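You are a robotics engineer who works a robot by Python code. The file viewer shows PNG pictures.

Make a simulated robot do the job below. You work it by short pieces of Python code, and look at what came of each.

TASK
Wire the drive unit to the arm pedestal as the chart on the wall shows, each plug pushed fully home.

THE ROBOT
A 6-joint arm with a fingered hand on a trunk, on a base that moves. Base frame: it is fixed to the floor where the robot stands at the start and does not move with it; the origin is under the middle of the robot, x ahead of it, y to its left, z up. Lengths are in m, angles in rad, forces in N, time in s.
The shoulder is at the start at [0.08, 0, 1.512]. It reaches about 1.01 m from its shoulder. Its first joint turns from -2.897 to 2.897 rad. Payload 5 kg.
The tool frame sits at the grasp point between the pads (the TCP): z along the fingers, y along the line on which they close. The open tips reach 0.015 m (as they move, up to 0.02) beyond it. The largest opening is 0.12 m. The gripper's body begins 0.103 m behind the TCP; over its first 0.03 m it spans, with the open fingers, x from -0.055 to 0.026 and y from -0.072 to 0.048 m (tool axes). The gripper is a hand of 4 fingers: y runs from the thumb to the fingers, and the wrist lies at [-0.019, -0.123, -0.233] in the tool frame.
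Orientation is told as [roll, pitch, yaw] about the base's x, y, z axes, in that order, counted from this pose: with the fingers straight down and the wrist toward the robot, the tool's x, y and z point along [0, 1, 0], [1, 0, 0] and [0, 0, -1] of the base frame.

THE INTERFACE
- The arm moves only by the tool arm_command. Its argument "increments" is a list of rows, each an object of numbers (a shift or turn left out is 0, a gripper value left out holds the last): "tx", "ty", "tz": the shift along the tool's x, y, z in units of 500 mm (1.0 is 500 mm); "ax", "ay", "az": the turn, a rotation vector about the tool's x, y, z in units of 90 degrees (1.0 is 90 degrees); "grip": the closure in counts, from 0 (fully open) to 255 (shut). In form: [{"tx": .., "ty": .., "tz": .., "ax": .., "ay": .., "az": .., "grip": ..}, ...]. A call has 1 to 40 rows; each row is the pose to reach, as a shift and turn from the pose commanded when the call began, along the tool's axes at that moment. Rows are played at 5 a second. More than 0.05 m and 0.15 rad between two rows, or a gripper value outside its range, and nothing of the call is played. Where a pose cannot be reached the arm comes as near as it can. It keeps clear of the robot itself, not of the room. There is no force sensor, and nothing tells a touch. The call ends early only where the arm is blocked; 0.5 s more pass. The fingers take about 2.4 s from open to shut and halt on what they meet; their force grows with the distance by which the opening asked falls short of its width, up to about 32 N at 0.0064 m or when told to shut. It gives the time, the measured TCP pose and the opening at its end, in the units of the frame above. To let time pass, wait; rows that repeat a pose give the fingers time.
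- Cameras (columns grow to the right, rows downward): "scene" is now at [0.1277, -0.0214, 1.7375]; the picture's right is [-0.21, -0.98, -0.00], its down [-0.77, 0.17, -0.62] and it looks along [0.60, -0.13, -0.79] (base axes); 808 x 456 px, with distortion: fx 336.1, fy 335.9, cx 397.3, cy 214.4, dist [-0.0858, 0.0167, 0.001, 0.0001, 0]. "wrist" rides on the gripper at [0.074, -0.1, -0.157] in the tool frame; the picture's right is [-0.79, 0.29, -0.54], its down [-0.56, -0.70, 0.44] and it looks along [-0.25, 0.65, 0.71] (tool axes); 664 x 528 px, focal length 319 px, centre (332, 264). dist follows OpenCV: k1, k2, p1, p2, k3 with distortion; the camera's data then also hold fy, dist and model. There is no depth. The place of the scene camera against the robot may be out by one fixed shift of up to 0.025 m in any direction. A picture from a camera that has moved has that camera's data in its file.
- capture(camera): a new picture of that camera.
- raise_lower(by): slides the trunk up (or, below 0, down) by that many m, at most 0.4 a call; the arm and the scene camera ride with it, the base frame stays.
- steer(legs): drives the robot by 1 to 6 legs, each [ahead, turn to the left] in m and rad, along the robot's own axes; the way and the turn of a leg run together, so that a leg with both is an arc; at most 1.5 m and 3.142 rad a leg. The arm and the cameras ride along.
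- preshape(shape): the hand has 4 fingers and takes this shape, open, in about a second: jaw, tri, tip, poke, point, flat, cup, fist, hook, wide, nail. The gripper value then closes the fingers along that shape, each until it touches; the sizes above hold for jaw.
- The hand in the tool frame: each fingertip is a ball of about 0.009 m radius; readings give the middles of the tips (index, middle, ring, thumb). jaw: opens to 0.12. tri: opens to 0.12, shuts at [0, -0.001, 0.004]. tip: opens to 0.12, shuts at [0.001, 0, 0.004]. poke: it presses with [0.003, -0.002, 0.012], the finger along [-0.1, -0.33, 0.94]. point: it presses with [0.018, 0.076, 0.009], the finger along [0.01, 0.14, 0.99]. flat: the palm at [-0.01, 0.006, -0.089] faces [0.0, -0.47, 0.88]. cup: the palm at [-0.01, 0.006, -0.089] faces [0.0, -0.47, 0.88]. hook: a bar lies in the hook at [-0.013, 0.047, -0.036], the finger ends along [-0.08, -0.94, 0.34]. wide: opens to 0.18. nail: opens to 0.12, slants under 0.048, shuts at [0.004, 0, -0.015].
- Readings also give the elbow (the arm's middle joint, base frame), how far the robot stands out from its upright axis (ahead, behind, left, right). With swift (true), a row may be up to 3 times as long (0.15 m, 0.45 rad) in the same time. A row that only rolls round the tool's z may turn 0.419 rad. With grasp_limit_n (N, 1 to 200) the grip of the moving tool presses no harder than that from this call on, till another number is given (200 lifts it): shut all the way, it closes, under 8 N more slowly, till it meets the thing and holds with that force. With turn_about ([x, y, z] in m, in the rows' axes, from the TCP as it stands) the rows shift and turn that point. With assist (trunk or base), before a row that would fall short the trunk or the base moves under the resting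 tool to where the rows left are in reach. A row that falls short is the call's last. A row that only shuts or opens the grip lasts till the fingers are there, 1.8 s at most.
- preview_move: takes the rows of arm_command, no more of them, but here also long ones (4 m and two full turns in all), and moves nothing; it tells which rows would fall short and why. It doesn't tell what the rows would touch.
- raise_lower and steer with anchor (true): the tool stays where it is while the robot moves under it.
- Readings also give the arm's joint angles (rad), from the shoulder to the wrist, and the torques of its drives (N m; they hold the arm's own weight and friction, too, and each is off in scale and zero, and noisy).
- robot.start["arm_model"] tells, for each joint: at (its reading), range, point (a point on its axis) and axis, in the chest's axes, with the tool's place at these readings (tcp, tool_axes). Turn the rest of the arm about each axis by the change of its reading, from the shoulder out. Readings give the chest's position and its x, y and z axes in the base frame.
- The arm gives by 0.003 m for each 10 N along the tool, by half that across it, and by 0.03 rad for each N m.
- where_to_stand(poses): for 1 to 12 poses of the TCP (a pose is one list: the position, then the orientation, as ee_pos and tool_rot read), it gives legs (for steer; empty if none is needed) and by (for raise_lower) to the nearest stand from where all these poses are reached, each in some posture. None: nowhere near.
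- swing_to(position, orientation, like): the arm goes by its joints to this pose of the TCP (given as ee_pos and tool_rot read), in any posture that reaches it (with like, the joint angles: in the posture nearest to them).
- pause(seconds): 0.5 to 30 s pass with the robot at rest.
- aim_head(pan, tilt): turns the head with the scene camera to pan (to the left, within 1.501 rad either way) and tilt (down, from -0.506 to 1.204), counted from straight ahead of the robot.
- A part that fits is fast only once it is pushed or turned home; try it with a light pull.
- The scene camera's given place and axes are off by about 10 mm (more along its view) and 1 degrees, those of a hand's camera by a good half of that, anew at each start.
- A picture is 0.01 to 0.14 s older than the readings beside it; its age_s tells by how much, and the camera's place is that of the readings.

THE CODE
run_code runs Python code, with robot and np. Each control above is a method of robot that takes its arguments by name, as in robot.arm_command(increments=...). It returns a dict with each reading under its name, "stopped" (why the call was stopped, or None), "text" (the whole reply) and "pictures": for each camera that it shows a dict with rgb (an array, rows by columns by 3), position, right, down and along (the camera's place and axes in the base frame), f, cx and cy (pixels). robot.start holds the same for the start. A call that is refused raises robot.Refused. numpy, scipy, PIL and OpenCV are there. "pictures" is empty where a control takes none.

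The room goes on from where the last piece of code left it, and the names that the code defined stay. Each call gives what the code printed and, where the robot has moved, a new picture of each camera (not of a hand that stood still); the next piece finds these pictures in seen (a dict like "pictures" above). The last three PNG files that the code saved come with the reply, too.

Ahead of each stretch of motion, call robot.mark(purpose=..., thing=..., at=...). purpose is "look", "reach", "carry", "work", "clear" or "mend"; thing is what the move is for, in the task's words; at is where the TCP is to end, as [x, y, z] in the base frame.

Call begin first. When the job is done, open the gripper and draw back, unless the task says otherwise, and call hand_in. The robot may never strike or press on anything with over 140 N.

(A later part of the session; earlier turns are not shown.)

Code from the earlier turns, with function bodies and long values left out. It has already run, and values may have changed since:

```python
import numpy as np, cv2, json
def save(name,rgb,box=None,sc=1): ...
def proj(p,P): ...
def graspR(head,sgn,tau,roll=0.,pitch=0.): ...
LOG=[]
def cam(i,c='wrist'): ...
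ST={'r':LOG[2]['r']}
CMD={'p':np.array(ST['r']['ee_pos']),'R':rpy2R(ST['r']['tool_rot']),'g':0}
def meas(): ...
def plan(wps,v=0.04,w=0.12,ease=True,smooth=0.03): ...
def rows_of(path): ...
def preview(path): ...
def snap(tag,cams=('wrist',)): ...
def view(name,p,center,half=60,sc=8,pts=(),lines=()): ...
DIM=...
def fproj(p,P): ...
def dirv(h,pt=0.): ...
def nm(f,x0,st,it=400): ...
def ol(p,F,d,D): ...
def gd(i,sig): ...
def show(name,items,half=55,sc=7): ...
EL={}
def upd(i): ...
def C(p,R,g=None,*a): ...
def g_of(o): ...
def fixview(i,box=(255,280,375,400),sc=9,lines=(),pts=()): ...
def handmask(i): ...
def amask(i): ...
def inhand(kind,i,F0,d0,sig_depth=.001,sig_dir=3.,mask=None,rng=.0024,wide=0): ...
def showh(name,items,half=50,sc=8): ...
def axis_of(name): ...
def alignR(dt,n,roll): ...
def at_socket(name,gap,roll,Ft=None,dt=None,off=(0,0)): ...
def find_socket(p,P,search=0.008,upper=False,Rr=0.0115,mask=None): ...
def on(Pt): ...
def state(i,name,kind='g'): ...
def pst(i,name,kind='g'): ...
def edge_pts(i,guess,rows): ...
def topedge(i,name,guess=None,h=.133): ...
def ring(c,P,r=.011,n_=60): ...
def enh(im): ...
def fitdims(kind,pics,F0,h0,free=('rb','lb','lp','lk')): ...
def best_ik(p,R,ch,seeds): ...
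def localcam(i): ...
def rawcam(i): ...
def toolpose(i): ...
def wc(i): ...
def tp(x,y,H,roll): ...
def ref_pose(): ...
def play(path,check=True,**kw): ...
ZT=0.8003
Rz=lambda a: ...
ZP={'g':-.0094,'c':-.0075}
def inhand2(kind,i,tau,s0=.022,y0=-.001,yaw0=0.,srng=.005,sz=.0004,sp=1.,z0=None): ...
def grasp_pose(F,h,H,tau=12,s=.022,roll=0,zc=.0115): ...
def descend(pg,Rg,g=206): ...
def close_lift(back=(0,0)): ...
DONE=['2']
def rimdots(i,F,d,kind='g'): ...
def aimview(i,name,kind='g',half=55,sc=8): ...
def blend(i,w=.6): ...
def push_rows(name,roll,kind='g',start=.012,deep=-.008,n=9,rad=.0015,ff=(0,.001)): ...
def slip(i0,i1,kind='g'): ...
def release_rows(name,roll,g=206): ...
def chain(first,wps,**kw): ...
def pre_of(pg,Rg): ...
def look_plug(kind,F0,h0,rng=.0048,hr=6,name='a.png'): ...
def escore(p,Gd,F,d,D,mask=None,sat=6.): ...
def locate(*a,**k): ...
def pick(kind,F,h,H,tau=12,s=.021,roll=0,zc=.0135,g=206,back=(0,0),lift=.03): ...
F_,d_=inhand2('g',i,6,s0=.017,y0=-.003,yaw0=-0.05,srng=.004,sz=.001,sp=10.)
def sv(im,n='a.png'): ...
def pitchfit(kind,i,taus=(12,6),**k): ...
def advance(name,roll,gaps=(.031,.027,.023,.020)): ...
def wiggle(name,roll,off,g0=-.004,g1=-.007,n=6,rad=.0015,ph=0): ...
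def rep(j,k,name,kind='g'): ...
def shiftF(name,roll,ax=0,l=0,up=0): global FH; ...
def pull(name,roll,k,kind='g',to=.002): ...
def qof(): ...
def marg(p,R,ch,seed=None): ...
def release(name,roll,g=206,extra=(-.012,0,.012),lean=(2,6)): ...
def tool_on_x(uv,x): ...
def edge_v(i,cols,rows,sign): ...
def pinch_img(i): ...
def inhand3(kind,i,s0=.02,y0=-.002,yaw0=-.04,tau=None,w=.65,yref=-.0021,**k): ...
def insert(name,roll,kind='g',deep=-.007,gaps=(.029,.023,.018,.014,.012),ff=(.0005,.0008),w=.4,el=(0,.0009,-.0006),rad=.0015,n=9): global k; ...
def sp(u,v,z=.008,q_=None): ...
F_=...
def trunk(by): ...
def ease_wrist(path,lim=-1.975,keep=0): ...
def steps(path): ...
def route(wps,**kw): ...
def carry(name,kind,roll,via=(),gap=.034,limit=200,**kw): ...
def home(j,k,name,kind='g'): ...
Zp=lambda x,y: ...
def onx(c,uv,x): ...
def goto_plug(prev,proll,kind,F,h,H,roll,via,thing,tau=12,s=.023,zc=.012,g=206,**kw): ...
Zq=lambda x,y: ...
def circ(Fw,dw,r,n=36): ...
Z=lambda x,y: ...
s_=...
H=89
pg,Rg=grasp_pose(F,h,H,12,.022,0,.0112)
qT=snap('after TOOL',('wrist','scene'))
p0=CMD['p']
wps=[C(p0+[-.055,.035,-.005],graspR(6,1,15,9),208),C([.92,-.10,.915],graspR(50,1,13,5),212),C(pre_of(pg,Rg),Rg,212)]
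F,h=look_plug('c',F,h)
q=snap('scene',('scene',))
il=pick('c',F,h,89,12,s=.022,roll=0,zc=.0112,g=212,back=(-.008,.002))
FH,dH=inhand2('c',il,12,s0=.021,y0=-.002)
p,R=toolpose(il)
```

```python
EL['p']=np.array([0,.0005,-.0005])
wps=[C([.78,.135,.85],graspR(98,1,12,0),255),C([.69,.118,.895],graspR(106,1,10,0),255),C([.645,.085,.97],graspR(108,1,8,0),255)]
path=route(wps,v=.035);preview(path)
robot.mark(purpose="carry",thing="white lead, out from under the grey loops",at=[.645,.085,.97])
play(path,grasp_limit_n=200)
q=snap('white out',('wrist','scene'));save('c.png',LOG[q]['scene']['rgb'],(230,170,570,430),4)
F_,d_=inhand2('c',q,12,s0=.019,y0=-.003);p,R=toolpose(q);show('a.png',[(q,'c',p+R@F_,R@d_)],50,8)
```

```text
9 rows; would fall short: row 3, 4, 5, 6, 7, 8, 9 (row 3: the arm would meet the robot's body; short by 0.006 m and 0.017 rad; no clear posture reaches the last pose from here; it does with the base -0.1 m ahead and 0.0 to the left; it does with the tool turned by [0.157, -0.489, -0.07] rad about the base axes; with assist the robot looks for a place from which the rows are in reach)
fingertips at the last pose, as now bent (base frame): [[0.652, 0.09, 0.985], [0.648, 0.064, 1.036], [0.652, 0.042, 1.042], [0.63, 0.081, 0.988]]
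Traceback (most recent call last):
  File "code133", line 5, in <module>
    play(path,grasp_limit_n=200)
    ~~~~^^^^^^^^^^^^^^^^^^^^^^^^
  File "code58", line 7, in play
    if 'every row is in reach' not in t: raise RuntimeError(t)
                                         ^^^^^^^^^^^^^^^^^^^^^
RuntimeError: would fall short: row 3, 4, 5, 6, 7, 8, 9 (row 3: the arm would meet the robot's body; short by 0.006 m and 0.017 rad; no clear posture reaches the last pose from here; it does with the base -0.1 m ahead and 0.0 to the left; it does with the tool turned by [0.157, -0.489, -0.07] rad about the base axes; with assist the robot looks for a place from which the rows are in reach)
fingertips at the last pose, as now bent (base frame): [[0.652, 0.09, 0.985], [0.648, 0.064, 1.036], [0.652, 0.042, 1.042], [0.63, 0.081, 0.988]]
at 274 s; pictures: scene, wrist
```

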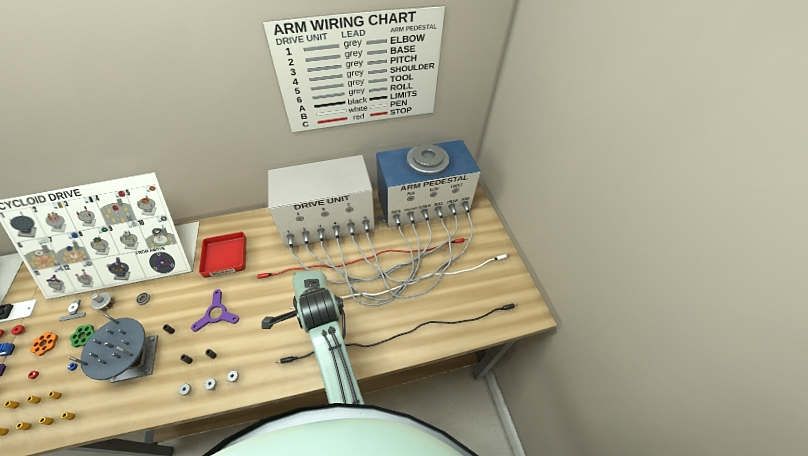

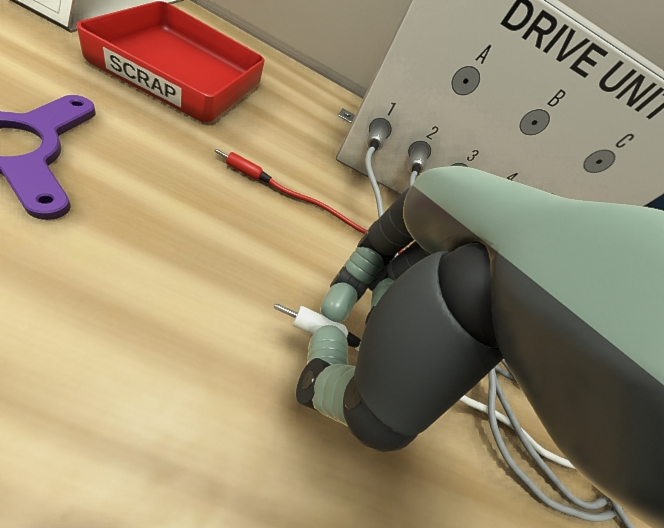

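```python
def ok(path):
    t=robot.preview_move(increments=rows_of(path[:40]))['text'];return 'ok' if 'every row' in t else t.split('\n')[0][:95]
for end in ([.645,.085,.97],[.67,.11,.95]):
  for H_,ta,rl in ((60,10,0),(90,10,20),(90,10,-20),(60,20,-15),(30,25,0),(90,-10,0),(70,0,-15)):
    wps=[C([.78,.135,.85],graspR(89+(H_-89)*.35,1,12+(ta-12)*.35,rl*.35),255),C(end,graspR(H_,1,ta,rl),255)]
    path=plan(wps,v=.035);q_,e=marg(*path[-1][:2],np.array(ST['r']['chest position']))
    print(end,H_,ta,rl,q_.round(2),round(e,3),ok(path))
```

```text
[0.645, 0.085, 0.97] 60 10 0 [-0.89 -0.52  0.    2.57 -0.66 -1.73  1.26] 0.032 would fall short: row 3, 4, 5, 6, 7, 8, 9 (row 3: the arm would meet the robot's body; short by
[0.645, 0.085, 0.97] 90 10 20 [-0.12 -0.27  0.    2.57  0.12 -2.    0.27] 0.019 would fall short: row 5, 6, 7, 8, 9 (row 5: the arm would meet the robot's body; short by 0.023
[0.645, 0.085, 0.97] 90 10 -20 [-0.68 -0.93  0.    2.57 -0.64 -0.78  0.96] 0.009 would fall short: row 3, 4, 5, 6, 7, 8, 9 (row 3: the arm would meet the robot's body; short by
[0.645, 0.085, 0.97] 60 20 -15 [-1.29 -0.75  0.    2.57 -0.97 -1.63  1.72] 0.002 would fall short: row 3, 4, 5, 6, 7, 8, 9 (row 3: the arm would meet the robot's body; short by
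[0.645, 0.085, 0.97] 30 25 0 [-1.14 -0.52  0.    2.57 -0.85 -1.97  1.95] 0.005 would fall short: row 3, 4, 5, 6, 7, 8, 9 (row 3: the arm would meet the robot's body; short by
[0.645, 0.085, 0.97] 90 -10 0 [-0.85 -0.45  0.    2.57 -0.62 -1.75  0.57] 0.028 would fall short: row 4, 5, 6, 7, 8, 9 (row 4: the arm would meet the robot's body; short by 0.
[0.645, 0.085, 0.97] 70 0 -15 [-1.2  -0.57  0.    2.57 -0.95 -1.81  1.22] 0.002 would fall short: row 3, 4, 5, 6, 7, 8, 9 (row 3: the arm would meet the robot's body; short by
[0.67, 0.11, 0.95] 60 10 0 [-0.81 -0.47  0.    2.56 -0.59 -1.72  1.18] 0.0 would fall short: row 3, 4, 5, 6, 7 (row 3: the arm would meet the robot's body; short by 0.028
[0.67, 0.11, 0.95] 90 10 20 [-0.23 -0.26  0.    2.53  0.07 -1.94  0.35] 0.0 would fall short: row 5, 6, 7 (row 5: the arm would meet the robot's body; short by 0.028 m and
[0.67, 0.11, 0.95] 90 10 -20 [-0.71 -0.8   0.    2.52 -0.61 -0.88  0.93] 0.0 would fall short: row 2, 3, 4, 5, 6, 7 (row 2: the arm would meet the robot's body; short by 0.
[0.67, 0.11, 0.95] 60 20 -15 [-1.14 -0.65  0.    2.48 -0.93 -1.52  1.63] 0.0 would fall short: row 2, 3, 4, 5, 6, 7 (row 2: the arm would meet the robot's body; short by 0.
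[0.67, 0.11, 0.95] 30 25 0 [-1.06 -0.45  0.    2.48 -0.82 -1.91  1.92] 0.0 would fall short: row 3, 4, 5, 6, 7, 8, 9 (row 3: the arm would meet the robot's body; short by
[0.67, 0.11, 0.95] 90 -10 0 [-0.8  -0.4   0.    2.55 -0.56 -1.73  0.53] 0.0 would fall short: row 3, 4, 5, 6, 7 (row 3: the arm would meet the robot's body; short by 0.014
[0.67, 0.11, 0.95] 70 0 -15 [-1.11 -0.49  0.    2.47 -0.92 -1.74  1.18] 0.0 would fall short: row 3, 4, 5, 6, 7 (row 3: the arm would meet the robot's body; short by 0.039
at 274 s; pictures: scene, wrist
```

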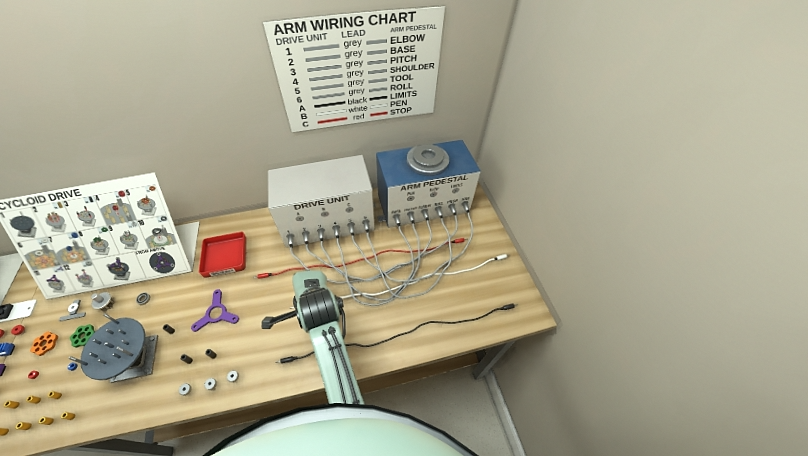

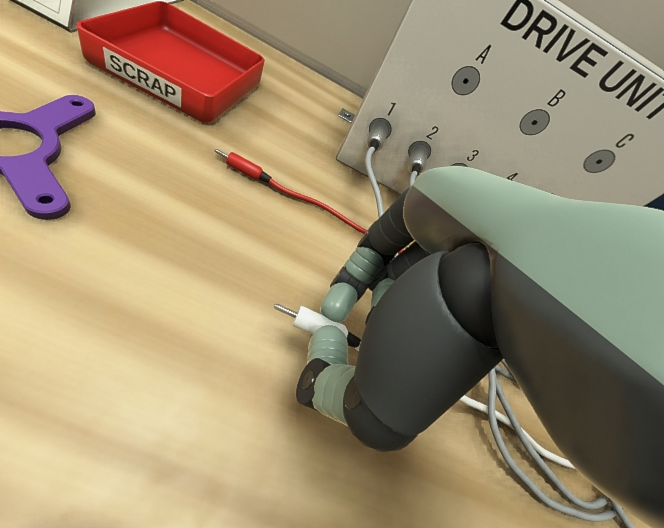

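```python
ch=np.array(ST['r']['chest position'])
for end in ([.685,.125,.865],[.70,.135,.865],[.67,.125,.855]):
  for H_,ta,rl in ((100,10,28),(100,10,34),(105,5,30),(95,5,38)):
    wps=[C([.79,.135,.845],graspR(89+(H_-89)*.5,1,12+(ta-12)*.5,rl*.55),255),C(end,graspR(H_,1,ta,rl),255)]
    path=plan(wps,v=.035);q_,e=marg(*path[-1][:2],ch)
    print(end,H_,ta,rl,q_.round(2),round(e,3),ok(path))
```

```text
[0.685, 0.125, 0.865] 100 10 28 [-0.24 -0.2   0.    2.21  0.13 -1.83  0.2 ] 0.0 ok
[0.685, 0.125, 0.865] 100 10 34 [-0.23 -0.13  0.    2.15  0.15 -1.94  0.21] 0.0 ok
[0.685, 0.125, 0.865] 105 5 30 [-0.3  -0.16  0.    2.18  0.07 -1.9   0.11] 0.0 ok
[0.685, 0.125, 0.865] 95 5 38 [-0.28 -0.09  0.    2.1   0.08 -2.01  0.27] 0.002 ok
[0.7, 0.135, 0.865] 100 10 28 [-0.26 -0.16  0.    2.17  0.13 -1.83  0.22] 0.0 ok
[0.7, 0.135, 0.865] 100 10 34 [-0.25 -0.09  0.    2.1   0.14 -1.94  0.23] 0.0 ok
[0.7, 0.135, 0.865] 105 5 30 [-0.32 -0.11  0.    2.14  0.07 -1.9   0.13] 0.0 ok
[0.7, 0.135, 0.865] 95 5 38 [-0.29 -0.05  0.    2.06  0.08 -2.01  0.29] 0.001 ok
[0.67, 0.125, 0.855] 100 10 28 [-0.25 -0.25  0.    2.22  0.13 -1.79  0.21] 0.0 ok
[0.67, 0.125, 0.855] 100 10 34 [-0.24 -0.18  0.    2.16  0.14 -1.9   0.22] 0.0 ok
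[0.67, 0.125, 0.855] 105 5 30 [-0.32 -0.2   0.    2.19  0.06 -1.86  0.13] 0.0 ok
[0.67, 0.125, 0.855] 95 5 38 [-0.29 -0.13  0.    2.12  0.08 -1.98  0.28] 0.0 ok
at 274 s; pictures: scene, wrist
```

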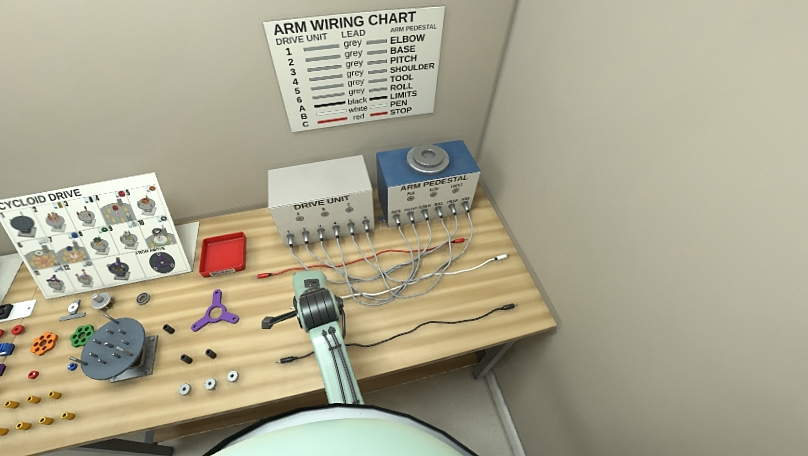

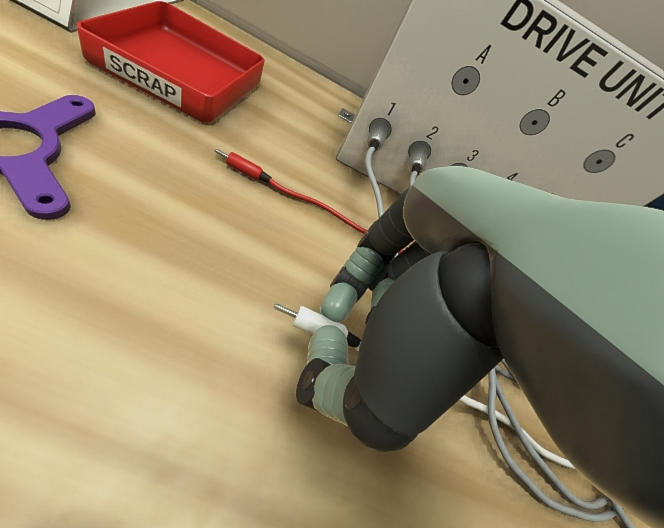

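```python
wps=[C([.79,.133,.846],graspR(95,1,11,18),255),C([.665,.118,.86],graspR(102,1,9,33),255)]
path=plan(wps,v=.032);print(ok(path))
robot.mark(purpose="carry",thing="white lead, out from under the grey loops",at=[.665,.118,.86])
play(path,grasp_limit_n=200)
q=snap('white out',('wrist','scene'));save('c.png',LOG[q]['scene']['rgb'],(230,170,570,430),4)
F_,d_=inhand2('c',q,12,s0=.019,y0=-.003);p,R=toolpose(q);show('a.png',[(q,'c',p+R@F_,R@d_)],50,8)
```

```text
ok
t 275.7 n 7 pos [0.6655 0.1186 0.8626] err mm [0.5 1.1 2.1] rot err [-0.    -0.001 -0.007] open 0.0002 tq [0.8, 3.42, -2.3, 4.49, 0.46, 0.04, 0.19]
in hand: s 18.4 y -2.4 yaw -1.6 dz 0.0 dpitch 0.0 score 34.4
at 276 s; pictures: scene, wrist, c.png, a.png
```

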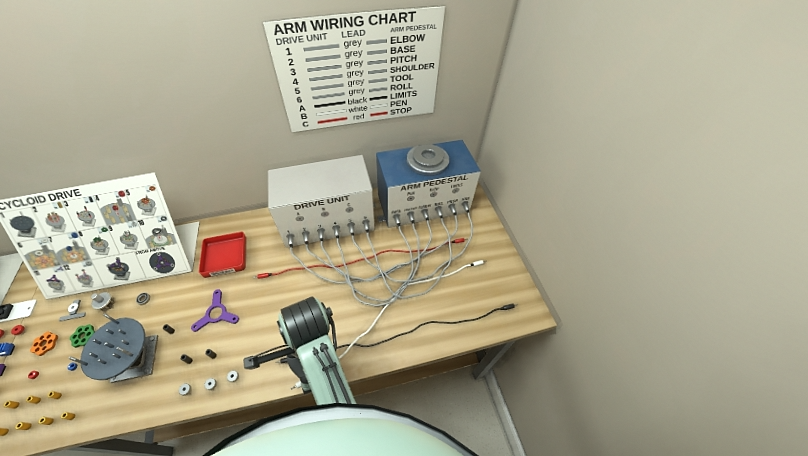

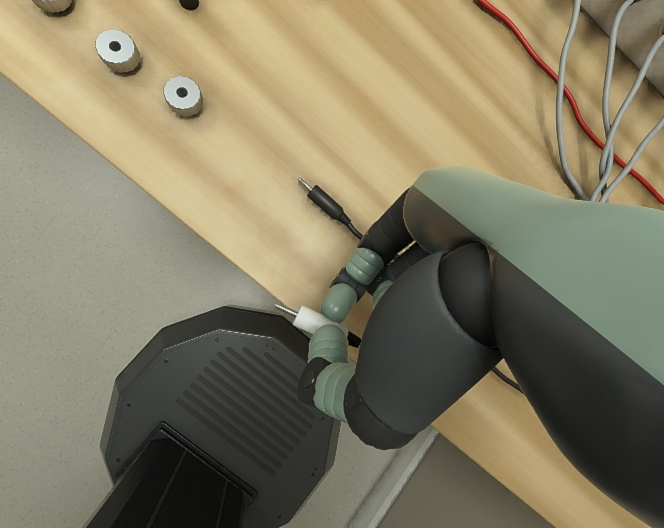

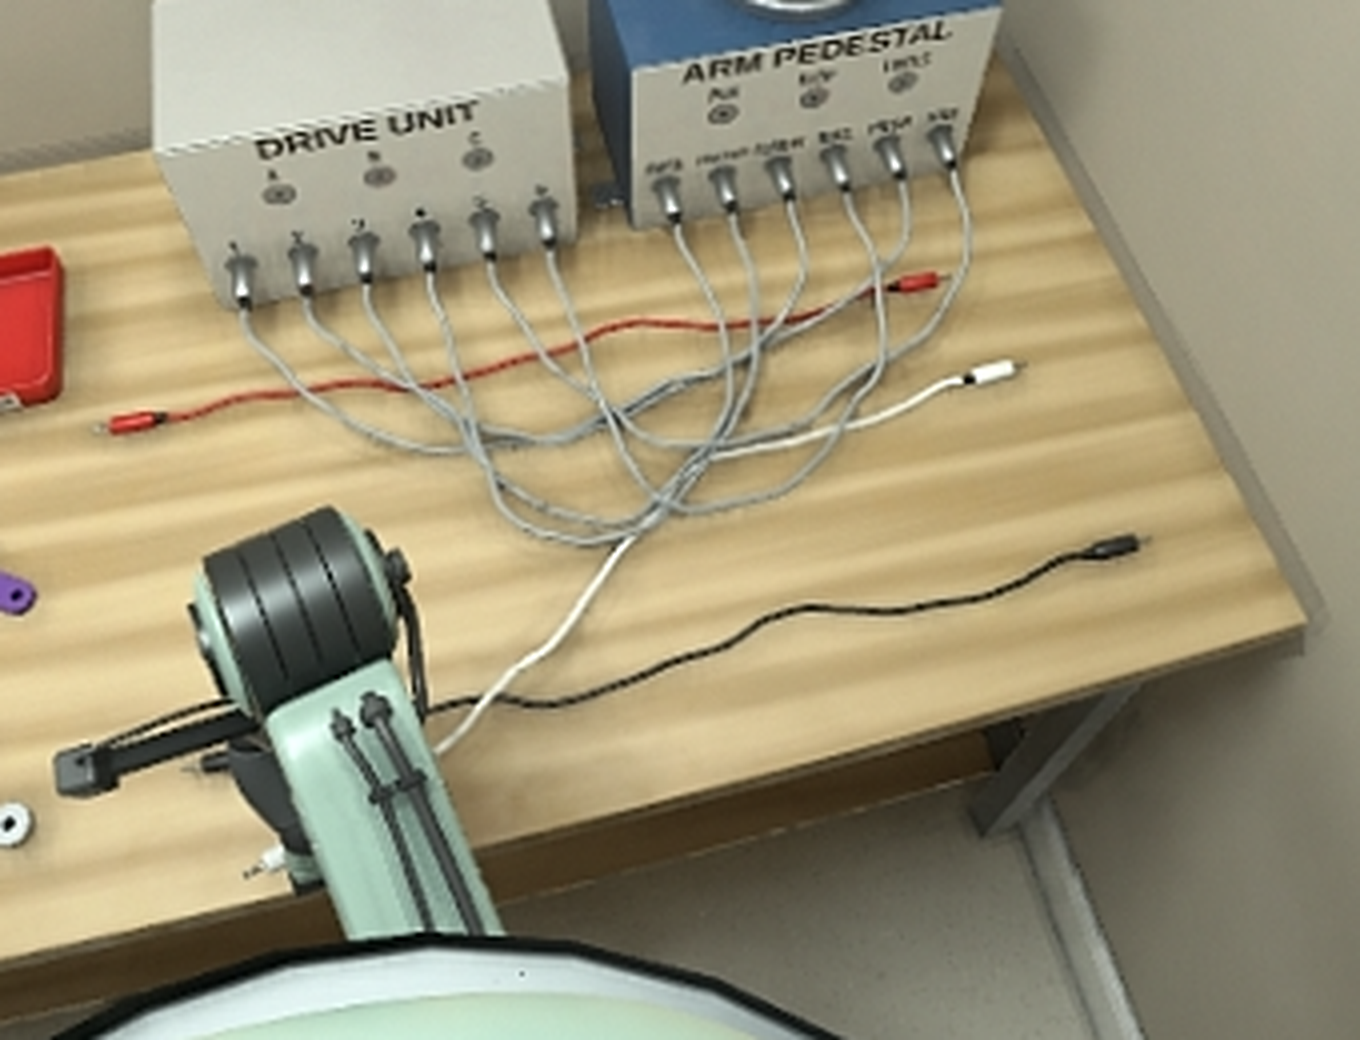

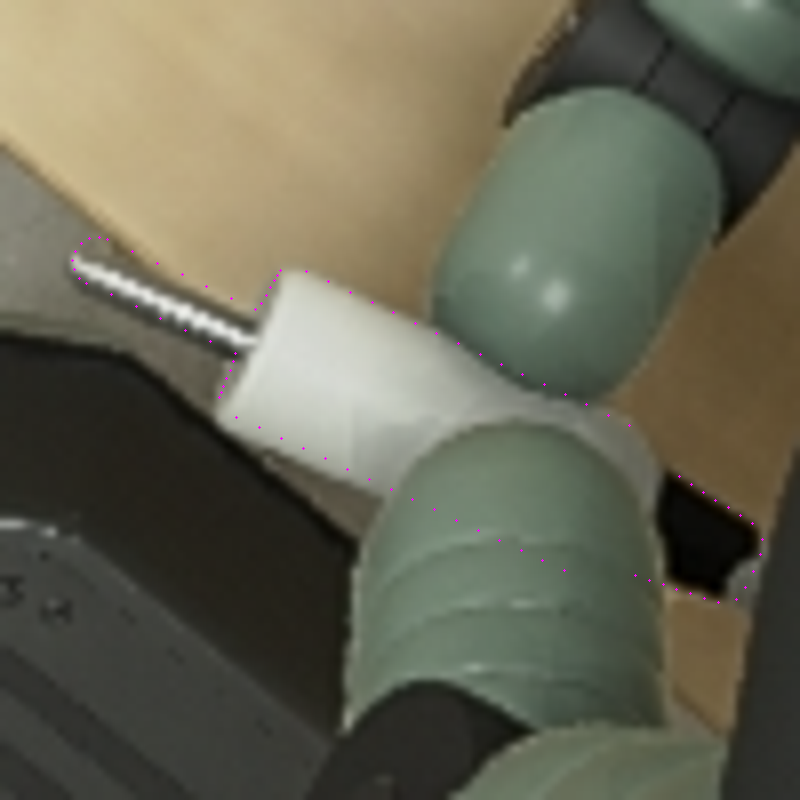

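```python
wps=[C([.685,.0,.868],graspR(80,1,9,31),255),C([.675,-.16,.885],graspR(52,1,10,28),255),C([.62,-.30,.93],graspR(32,1,11,20),255),C([.53,-.40,.985],graspR(15,1,12,10),255)]
path=route(wps,v=.04);print(len(path),ok(path))
for a in path[::2]: print(a[0].round(3),marg(a[0],a[1],ch)[0].round(2),(a[0]+a[1]@[-.019,-.123,-.233]).round(2))
```

```text
15 ok
[0.67  0.1   0.861] [-0.17 -0.2   0.    2.2   0.13 -1.91  0.16] [0.7  0.05 1.12]
[0.684 0.023 0.867] [ 0.12 -0.22  0.    2.23  0.13 -1.91  0.11] [ 0.69 -0.03  1.12]
[ 0.683 -0.059  0.873] [ 0.43 -0.21  0.    2.24  0.15 -1.91  0.07] [ 0.67 -0.11  1.13]
[ 0.677 -0.143  0.883] [ 0.71 -0.15  0.    2.22  0.16 -1.92  0.06] [ 0.64 -0.19  1.14]
[ 0.658 -0.225  0.902] [ 0.95 -0.09  0.    2.22  0.18 -1.91  0.04] [ 0.6  -0.25  1.16]
[ 0.62 -0.3   0.93] [ 1.17 -0.02  0.    2.23  0.21 -1.92  0.03] [ 0.55 -0.3   1.18]
[ 0.572 -0.363  0.961] [ 1.37  0.03  0.    2.25  0.24 -1.9   0.03] [ 0.49 -0.33  1.21]
[ 0.53  -0.4    0.985] [ 1.5   0.08  0.    2.27  0.27 -1.89  0.04] [ 0.44 -0.34  1.23]
at 276 s; pictures: scene, wrist
```

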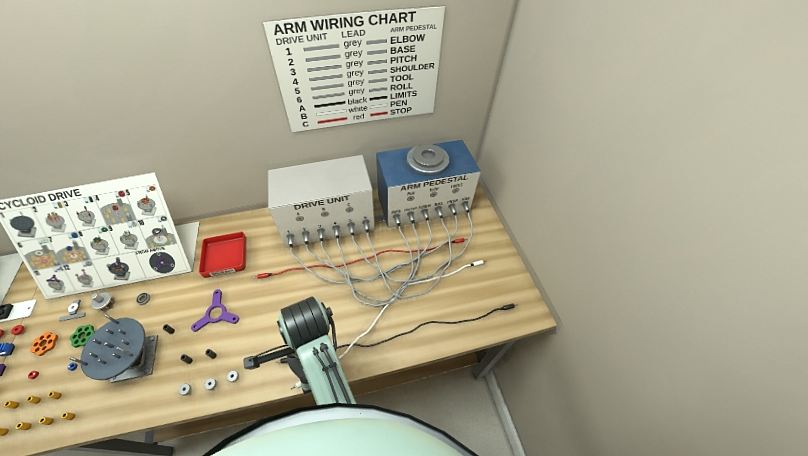

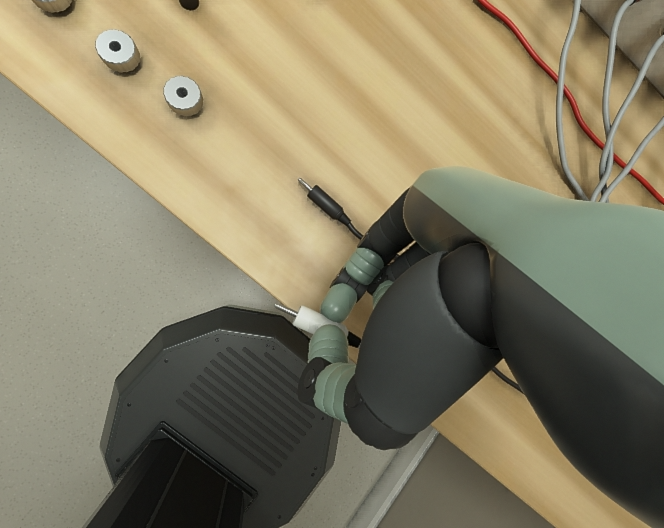

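```python
qW=q
robot.mark(purpose="carry",thing="white lead, out from under the grey loops",at=[.53,-.40,.985])
play(path)
q=snap('white peeled',('wrist','scene'));save('c.png',LOG[q]['scene']['rgb'],(290,170,630,450),4)
F_,d_=inhand2('c',q,12,s0=.019,y0=-.003);p,R=toolpose(q);show('a.png',[(q,'c',p+R@F_,R@d_)],50,8)
```

```text
t 279.6 n 15 pos [ 0.5279 -0.4035  0.9877] err mm [-2.1 -3.   2.2] rot err [ 0.    -0.001  0.002] open 0.0008 tq [-0.27, 7.58, -2.49, 4.68, 0.49, 1.2, 0.2]
in hand: s 21.4 y -2.2 yaw -6.9 dz 0.0 dpitch -0.3 score 33.6
at 280 s; pictures: scene, wrist, c.png, a.png
```

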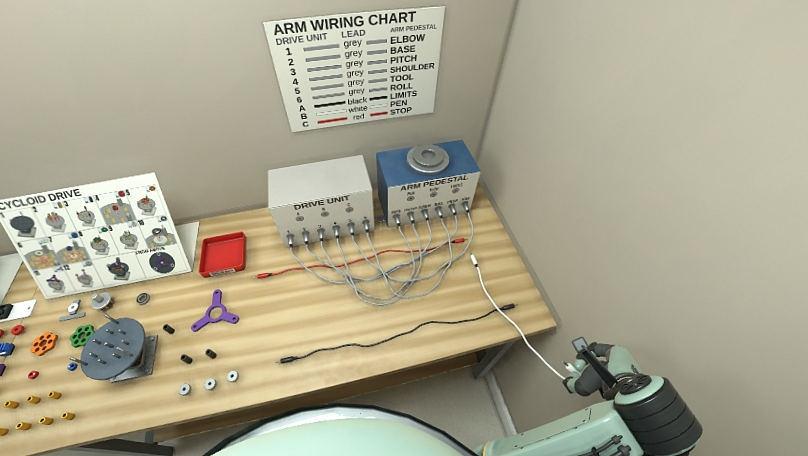

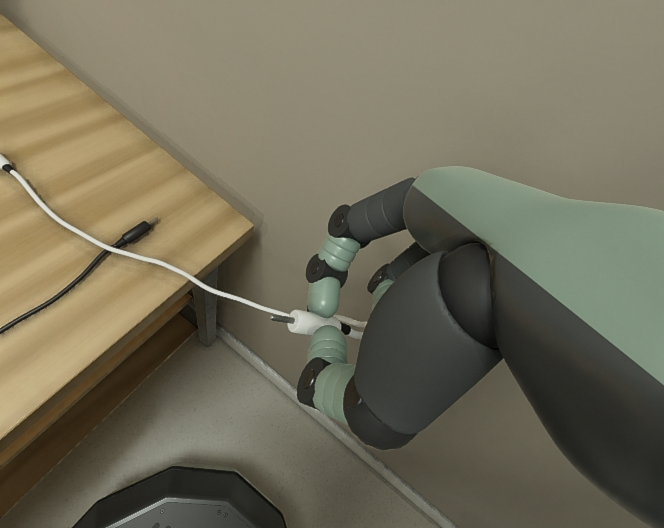

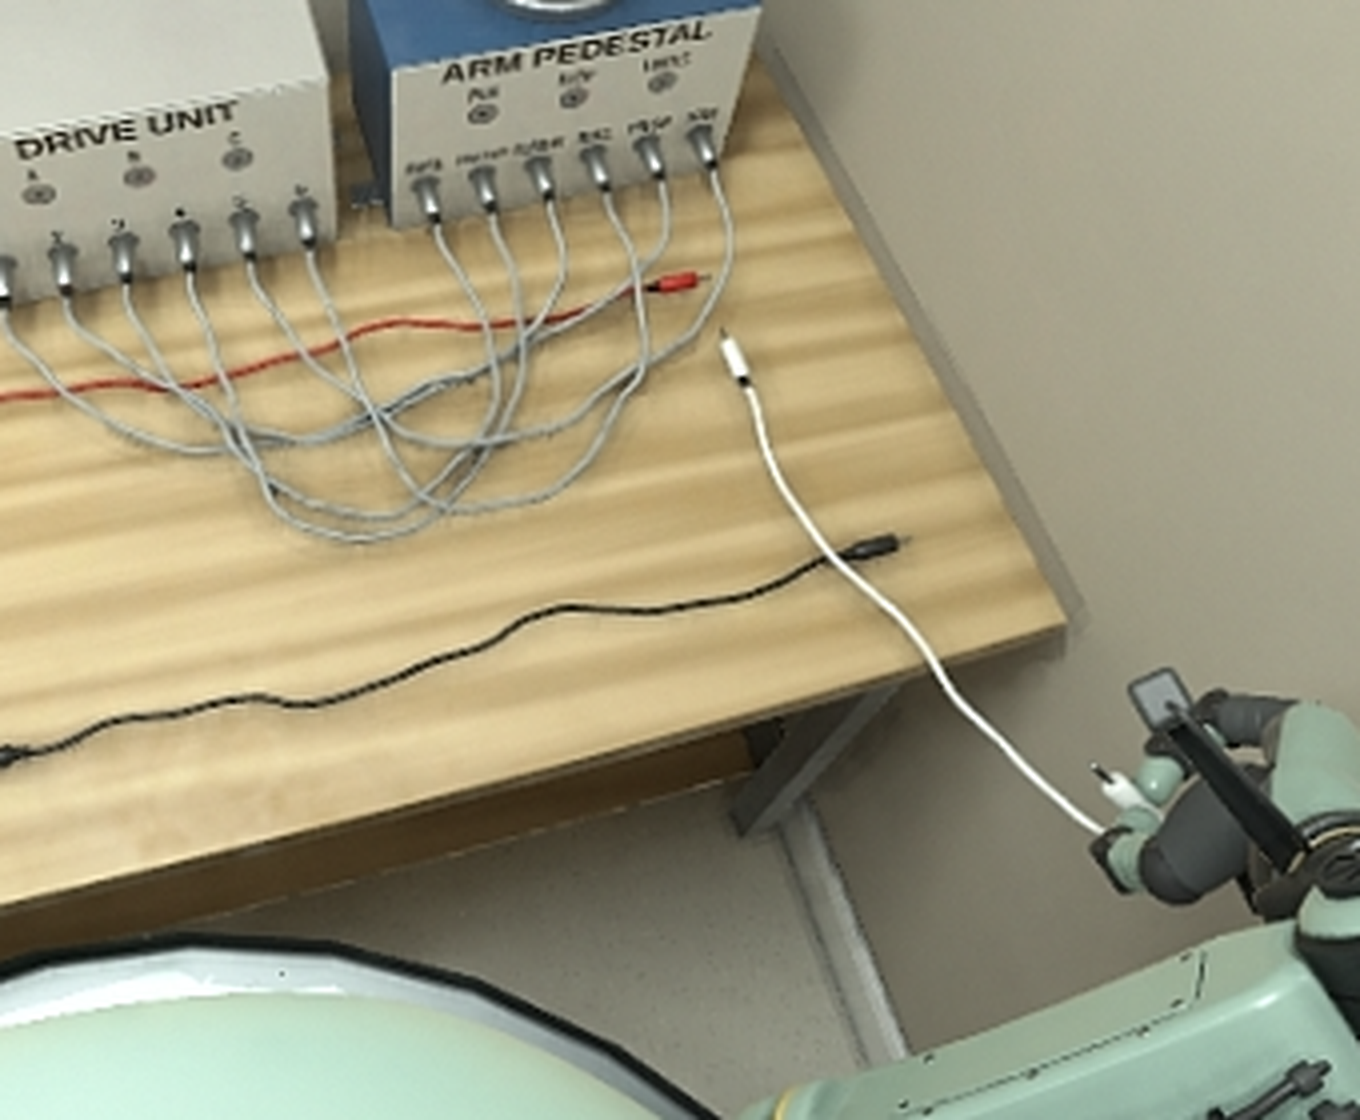

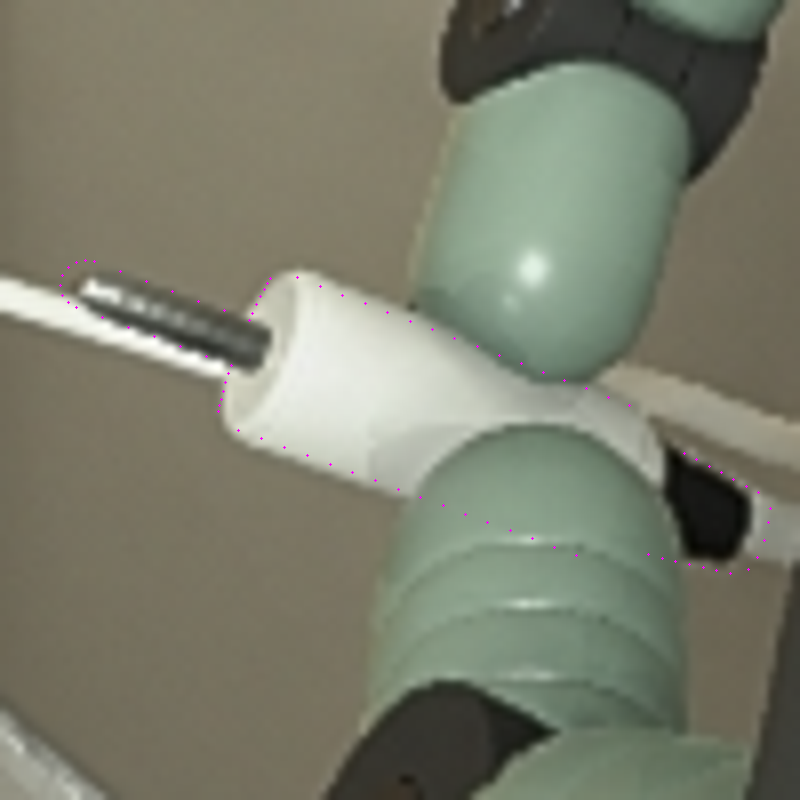

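```python
for q_ in (il,qW,q): print(LOG[q_]['tag'],(np.array(LOG[q_]['r']['fingertips'])[[0,3]]*1e3).round(1).tolist(),LOG[q_]['r']['opening'])
def inhand_free(kind,i,F0,d0):
    D=DIM[kind];p,R=toolpose(i);c=wc(i);m=amask(i)
    def pose(x):
        d=np.array([np.cos(x[3])*np.cos(x[4]),np.sin(x[4]),np.sin(x[3])*np.cos(x[4])]);return x[:3],d
    def f(x): F,d=pose(x);return -escore(c,gd(i,.75),p+R@F,R@d,D,m)
    x,s_=nm(f,list(F0)+[np.arctan2(d0[2],d0[0]),np.arcsin(d0[1])],[.0004,.0004,.0004,.03,.02],900);return pose(x),s_
fits={}
for t in (0,-6,-12,-18):
    fits[t]=inhand2('c',q,t,s0=.0214,y0=-.002,yaw0=-.12-(12-t)*.01,srng=.003);print(t,rimdots(q,*fits[t],'c'))
p,R=toolpose(q);c=wc(q);cs=cam(q,'scene');ims=[];ims2=[]
for t in fits:
    Fw,dw=p+R@fits[t][0],R@fits[t][1];ims.append(view(None,c,fproj(c,(Fw-.008*dw)[None])[0],40,7,lines=[ol(c,Fw,dw,DIM['c']),fproj(c,circ(Fw,dw,.0057))]))
    ims2.append(view(None,cs,proj(cs,Fw),14,20,pts=[proj(cs,Fw),proj(cs,Fw+.014*dw)]))
sv(np.vstack([np.hstack(ims[:2]),np.hstack(ims[2:])]));sv(np.vstack([np.hstack(ims2[:2]),np.hstack(ims2[2:])]),'b.png')
```

```text
lifted [[4.9, 9.1, -13.9], [2.7, -14.2, -16.5]] 0.0029
white out [[5.0, 9.0, -13.3], [2.9, -14.5, -15.7]] 0.0002
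white peeled [[9.3, 8.9, -14.6], [3.4, -14.2, -16.1]] 0.0008
in hand: s 21.4 y -2.2 yaw -13.3 dz 0.0 dpitch -0.2 score 41.3
0 (np.float64(1.5), -0.356)
in hand: s 22.0 y -2.3 yaw -15.6 dz -0.2 dpitch 1.4 score 38.4
-6 (np.float64(0.8), -0.434)
in hand: s 23.3 y -1.9 yaw -19.2 dz -0.1 dpitch 0.8 score 33.5
-12 (np.float64(1.8), -0.546)
in hand: s 24.9 y -2.4 yaw -21.3 dz 0.1 dpitch -0.5 score 32.2
-18 (np.float64(2.9), -0.648)
Traceback (most recent call last):
  File "code139", line 14, in <module>
    ims2.append(view(None,cs,proj(cs,Fw),14,20,pts=[proj(cs,Fw),proj(cs,Fw+.014*dw)]))
                ~~~~^^^^^^^^^^^^^^^^^^^^^^^^^^^^^^^^^^^^^^^^^^^^^^^^^^^^^^^^^^^^^^^^^
  File "code13", line 19, in view
    c=np.array(center).round().astype(int);x0,y0=c[0]-half,c[1]-half
                                                           ~^^^
IndexError: index 1 is out of bounds for axis 0 with size 1
at 280 s; pictures: none, as the robot has not moved
```

```python
P1=lambda c_,X:np.array(proj(c_,X)).reshape(-1,2)[0]
fits={t:inhand2('c',q,t,s0=.0214,y0=-.002,yaw0=-.12-(12-t)*.01,srng=.003) for t in (4,0,-4,-8)}
ims=[];ims2=[]
for t in fits:
    Fw,dw=p+R@fits[t][0],R@fits[t][1];ims.append(view(None,c,fproj(c,(Fw-.008*dw)[None])[0],44,7,lines=[ol(c,Fw,dw,DIM['c']),fproj(c,circ(Fw,dw,.0057))]))
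    ims2.append(view(None,cs,P1(cs,Fw),14,22,pts=[P1(cs,Fw),P1(cs,Fw+.014*dw)]))
sv(np.vstack([np.hstack(ims[:2]),np.hstack(ims[2:])]));sv(np.vstack([np.hstack(ims2[:2]),np.hstack(ims2[2:])]),'b.png')
save('c.png',LOG[q]['wrist']['rgb'],(260,170,460,400),5)
```

```text
in hand: s 21.3 y -2.1 yaw -11.8 dz 0.2 dpitch -1.0 score 38.9
in hand: s 21.4 y -2.2 yaw -13.3 dz 0.0 dpitch -0.2 score 41.3
in hand: s 21.8 y -2.3 yaw -14.8 dz -0.1 dpitch 0.7 score 40.5
in hand: s 22.7 y -2.1 yaw -17.1 dz -0.1 dpitch 0.5 score 36.1
at 280 s; pictures: a.png, b.png, c.png
```

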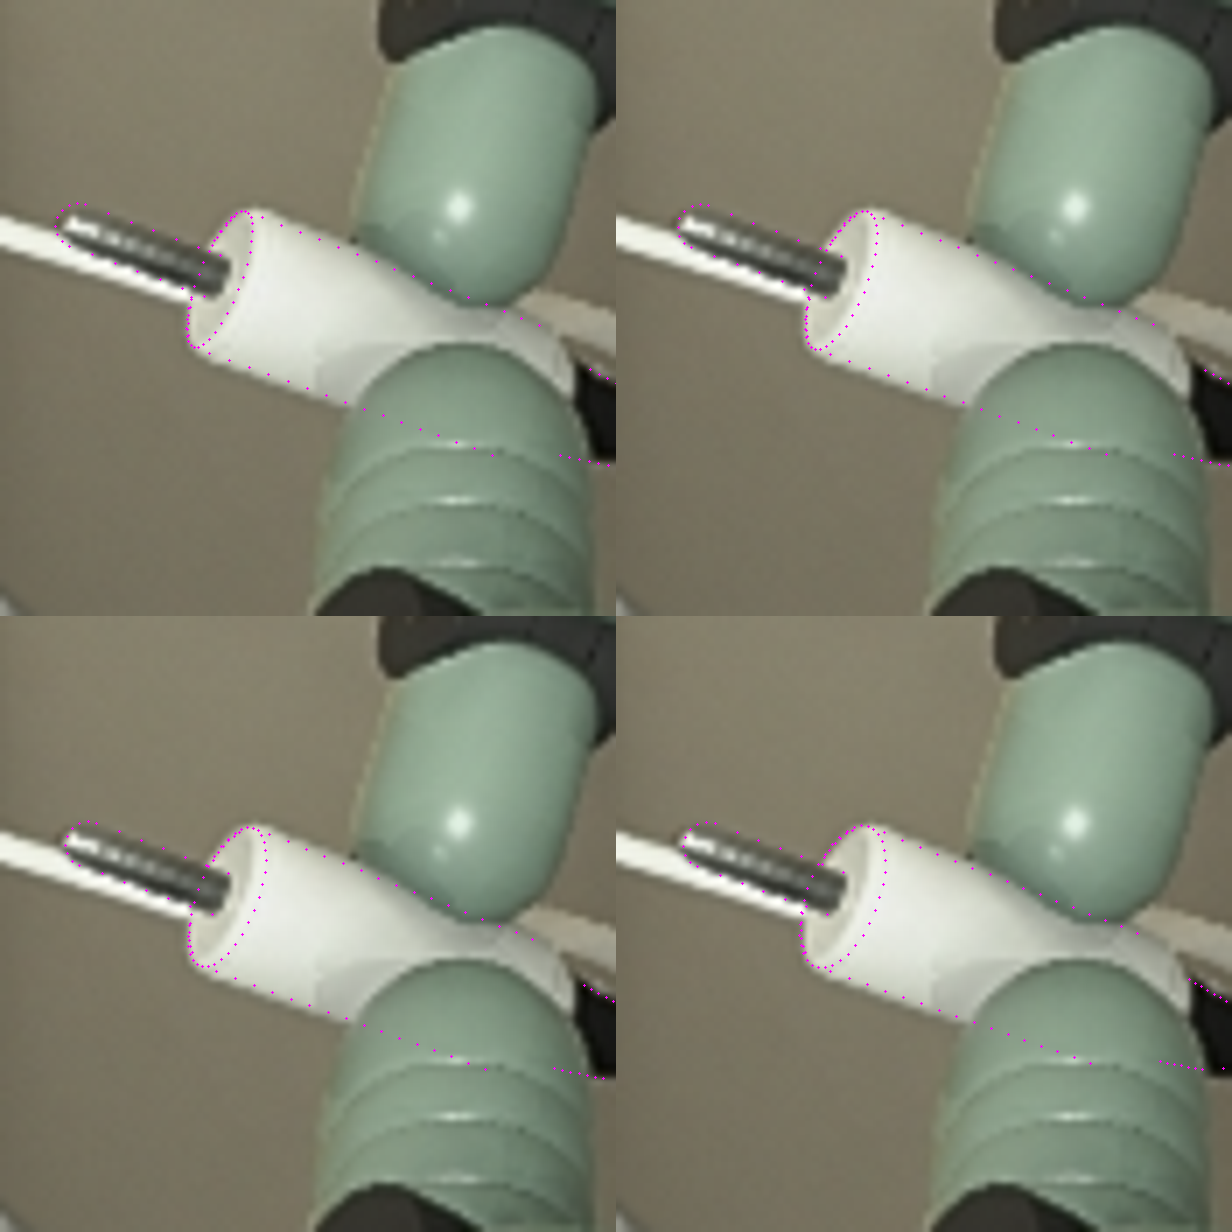

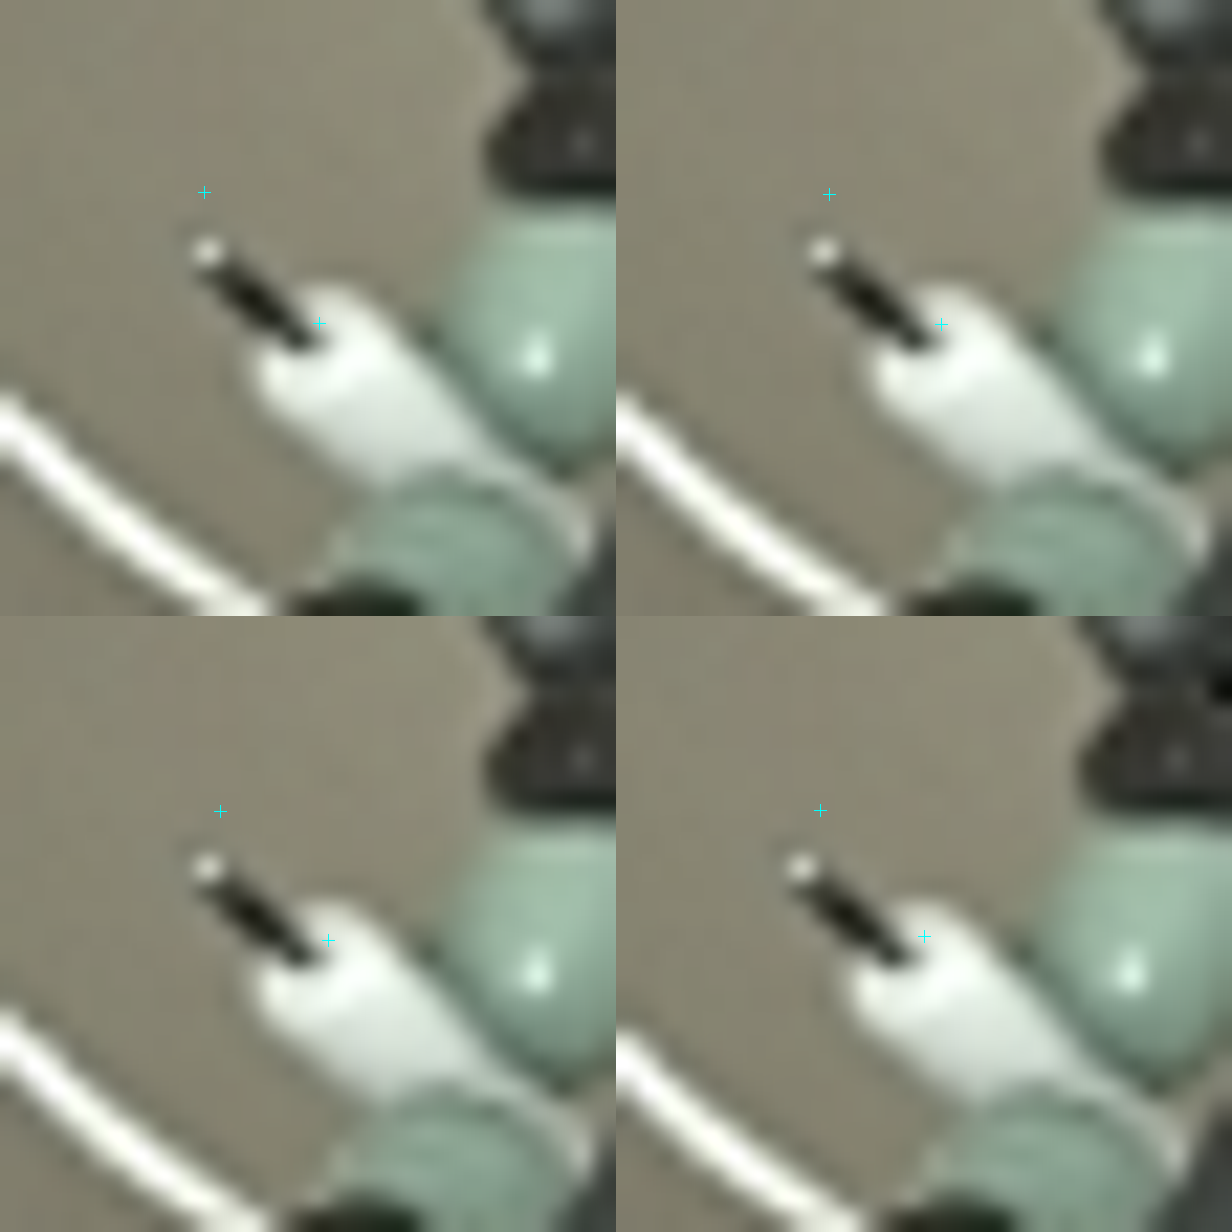

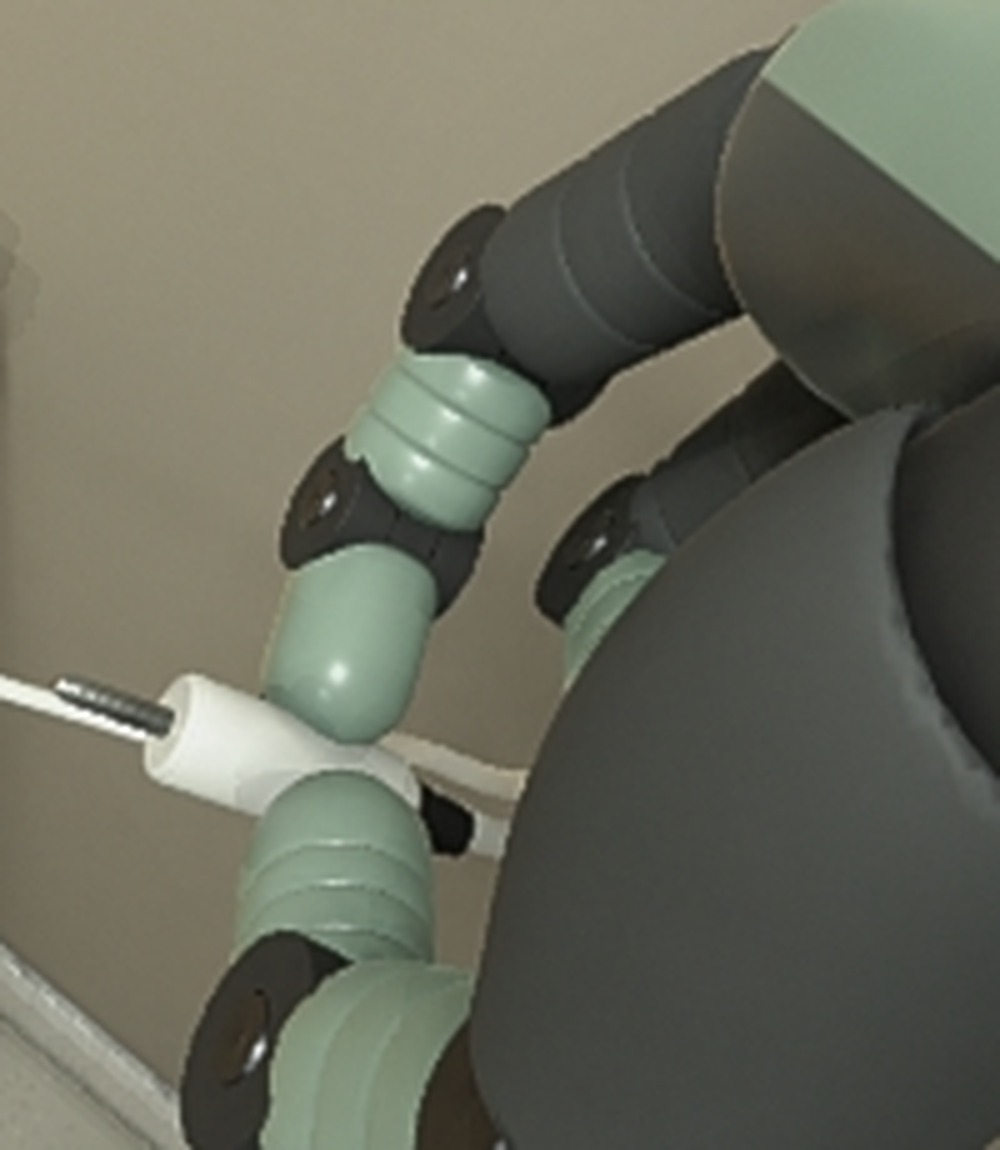

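```python
EL['p']=np.array([0,.0005,0.]);EL['R']=np.eye(3)
Hs=45;hs=np.radians(Hs);Fs=np.array([.835,.05,0])+.022*dirv(hs)
pg,Rg=grasp_pose(Fs,hs,Hs,12,.022,0,.0122)
robot.mark(purpose="mend",thing="white plug tipped in the pinch: rest it on the bench and pinch anew",at=[float(v) for v in pg])
wps=[C([.68,-.30,.94],graspR(18,1,13,6),255),C([.775,-.11,.885],graspR(30,1,12,3),255),C(pg+[-.006,-.012,.035],Rg,255),C(pg+[0,0,.014],Rg,255)]
path=route(wps,v=.045)+[C(pg+[0,0,dz],Rg,255) for dz in (.007,.002,0)]
path.append(C(pg,Rg,216));print(ok(path))
play(path)
q=snap('white rested',('scene','wrist'));upd(q);print((toolpose(q)[0]-pg)*1e3,ST['r']['fingertips'][0],ST['r']['fingertips'][3])
F,h,s_=locate('c',[q],np.array([Fs[0],Fs[1],ZT+.0057]),hs+.1,ZT+.0057,[amask(q)],rng=.006,hr=12);print(F,np.degrees(h),s_,Fs)
show('a.png',[(q,'c',F,dirv(h))],50,8)
```

```text
would fall short: row 9, 10, 11, 12, 13, 14, 15, 16, 17, 18, 19 (row 9: the arm would meet the 
Traceback (most recent call last):
  File "code141", line 8, in <module>
    play(path)
    ~~~~^^^^^^
  File "code58", line 7, in play
    if 'every row is in reach' not in t: raise RuntimeError(t)
                                         ^^^^^^^^^^^^^^^^^^^^^
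RuntimeError: would fall short: row 9, 10, 11, 12, 13, 14, 15, 16, 17, 18, 19 (row 9: the arm would meet the robot's body; short by 0.032 m and 0.035 rad; another posture of the arm reaches the last pose; with assist the robot looks for a place from which the rows are in reach)
fingertips at the last pose, as now bent (base frame): [[0.842, 0.045, 0.811], [0.816, 0.033, 0.862], [0.797, 0.019, 0.866], [0.825, 0.06, 0.813]]
at 281 s; pictures: scene, wrist
```

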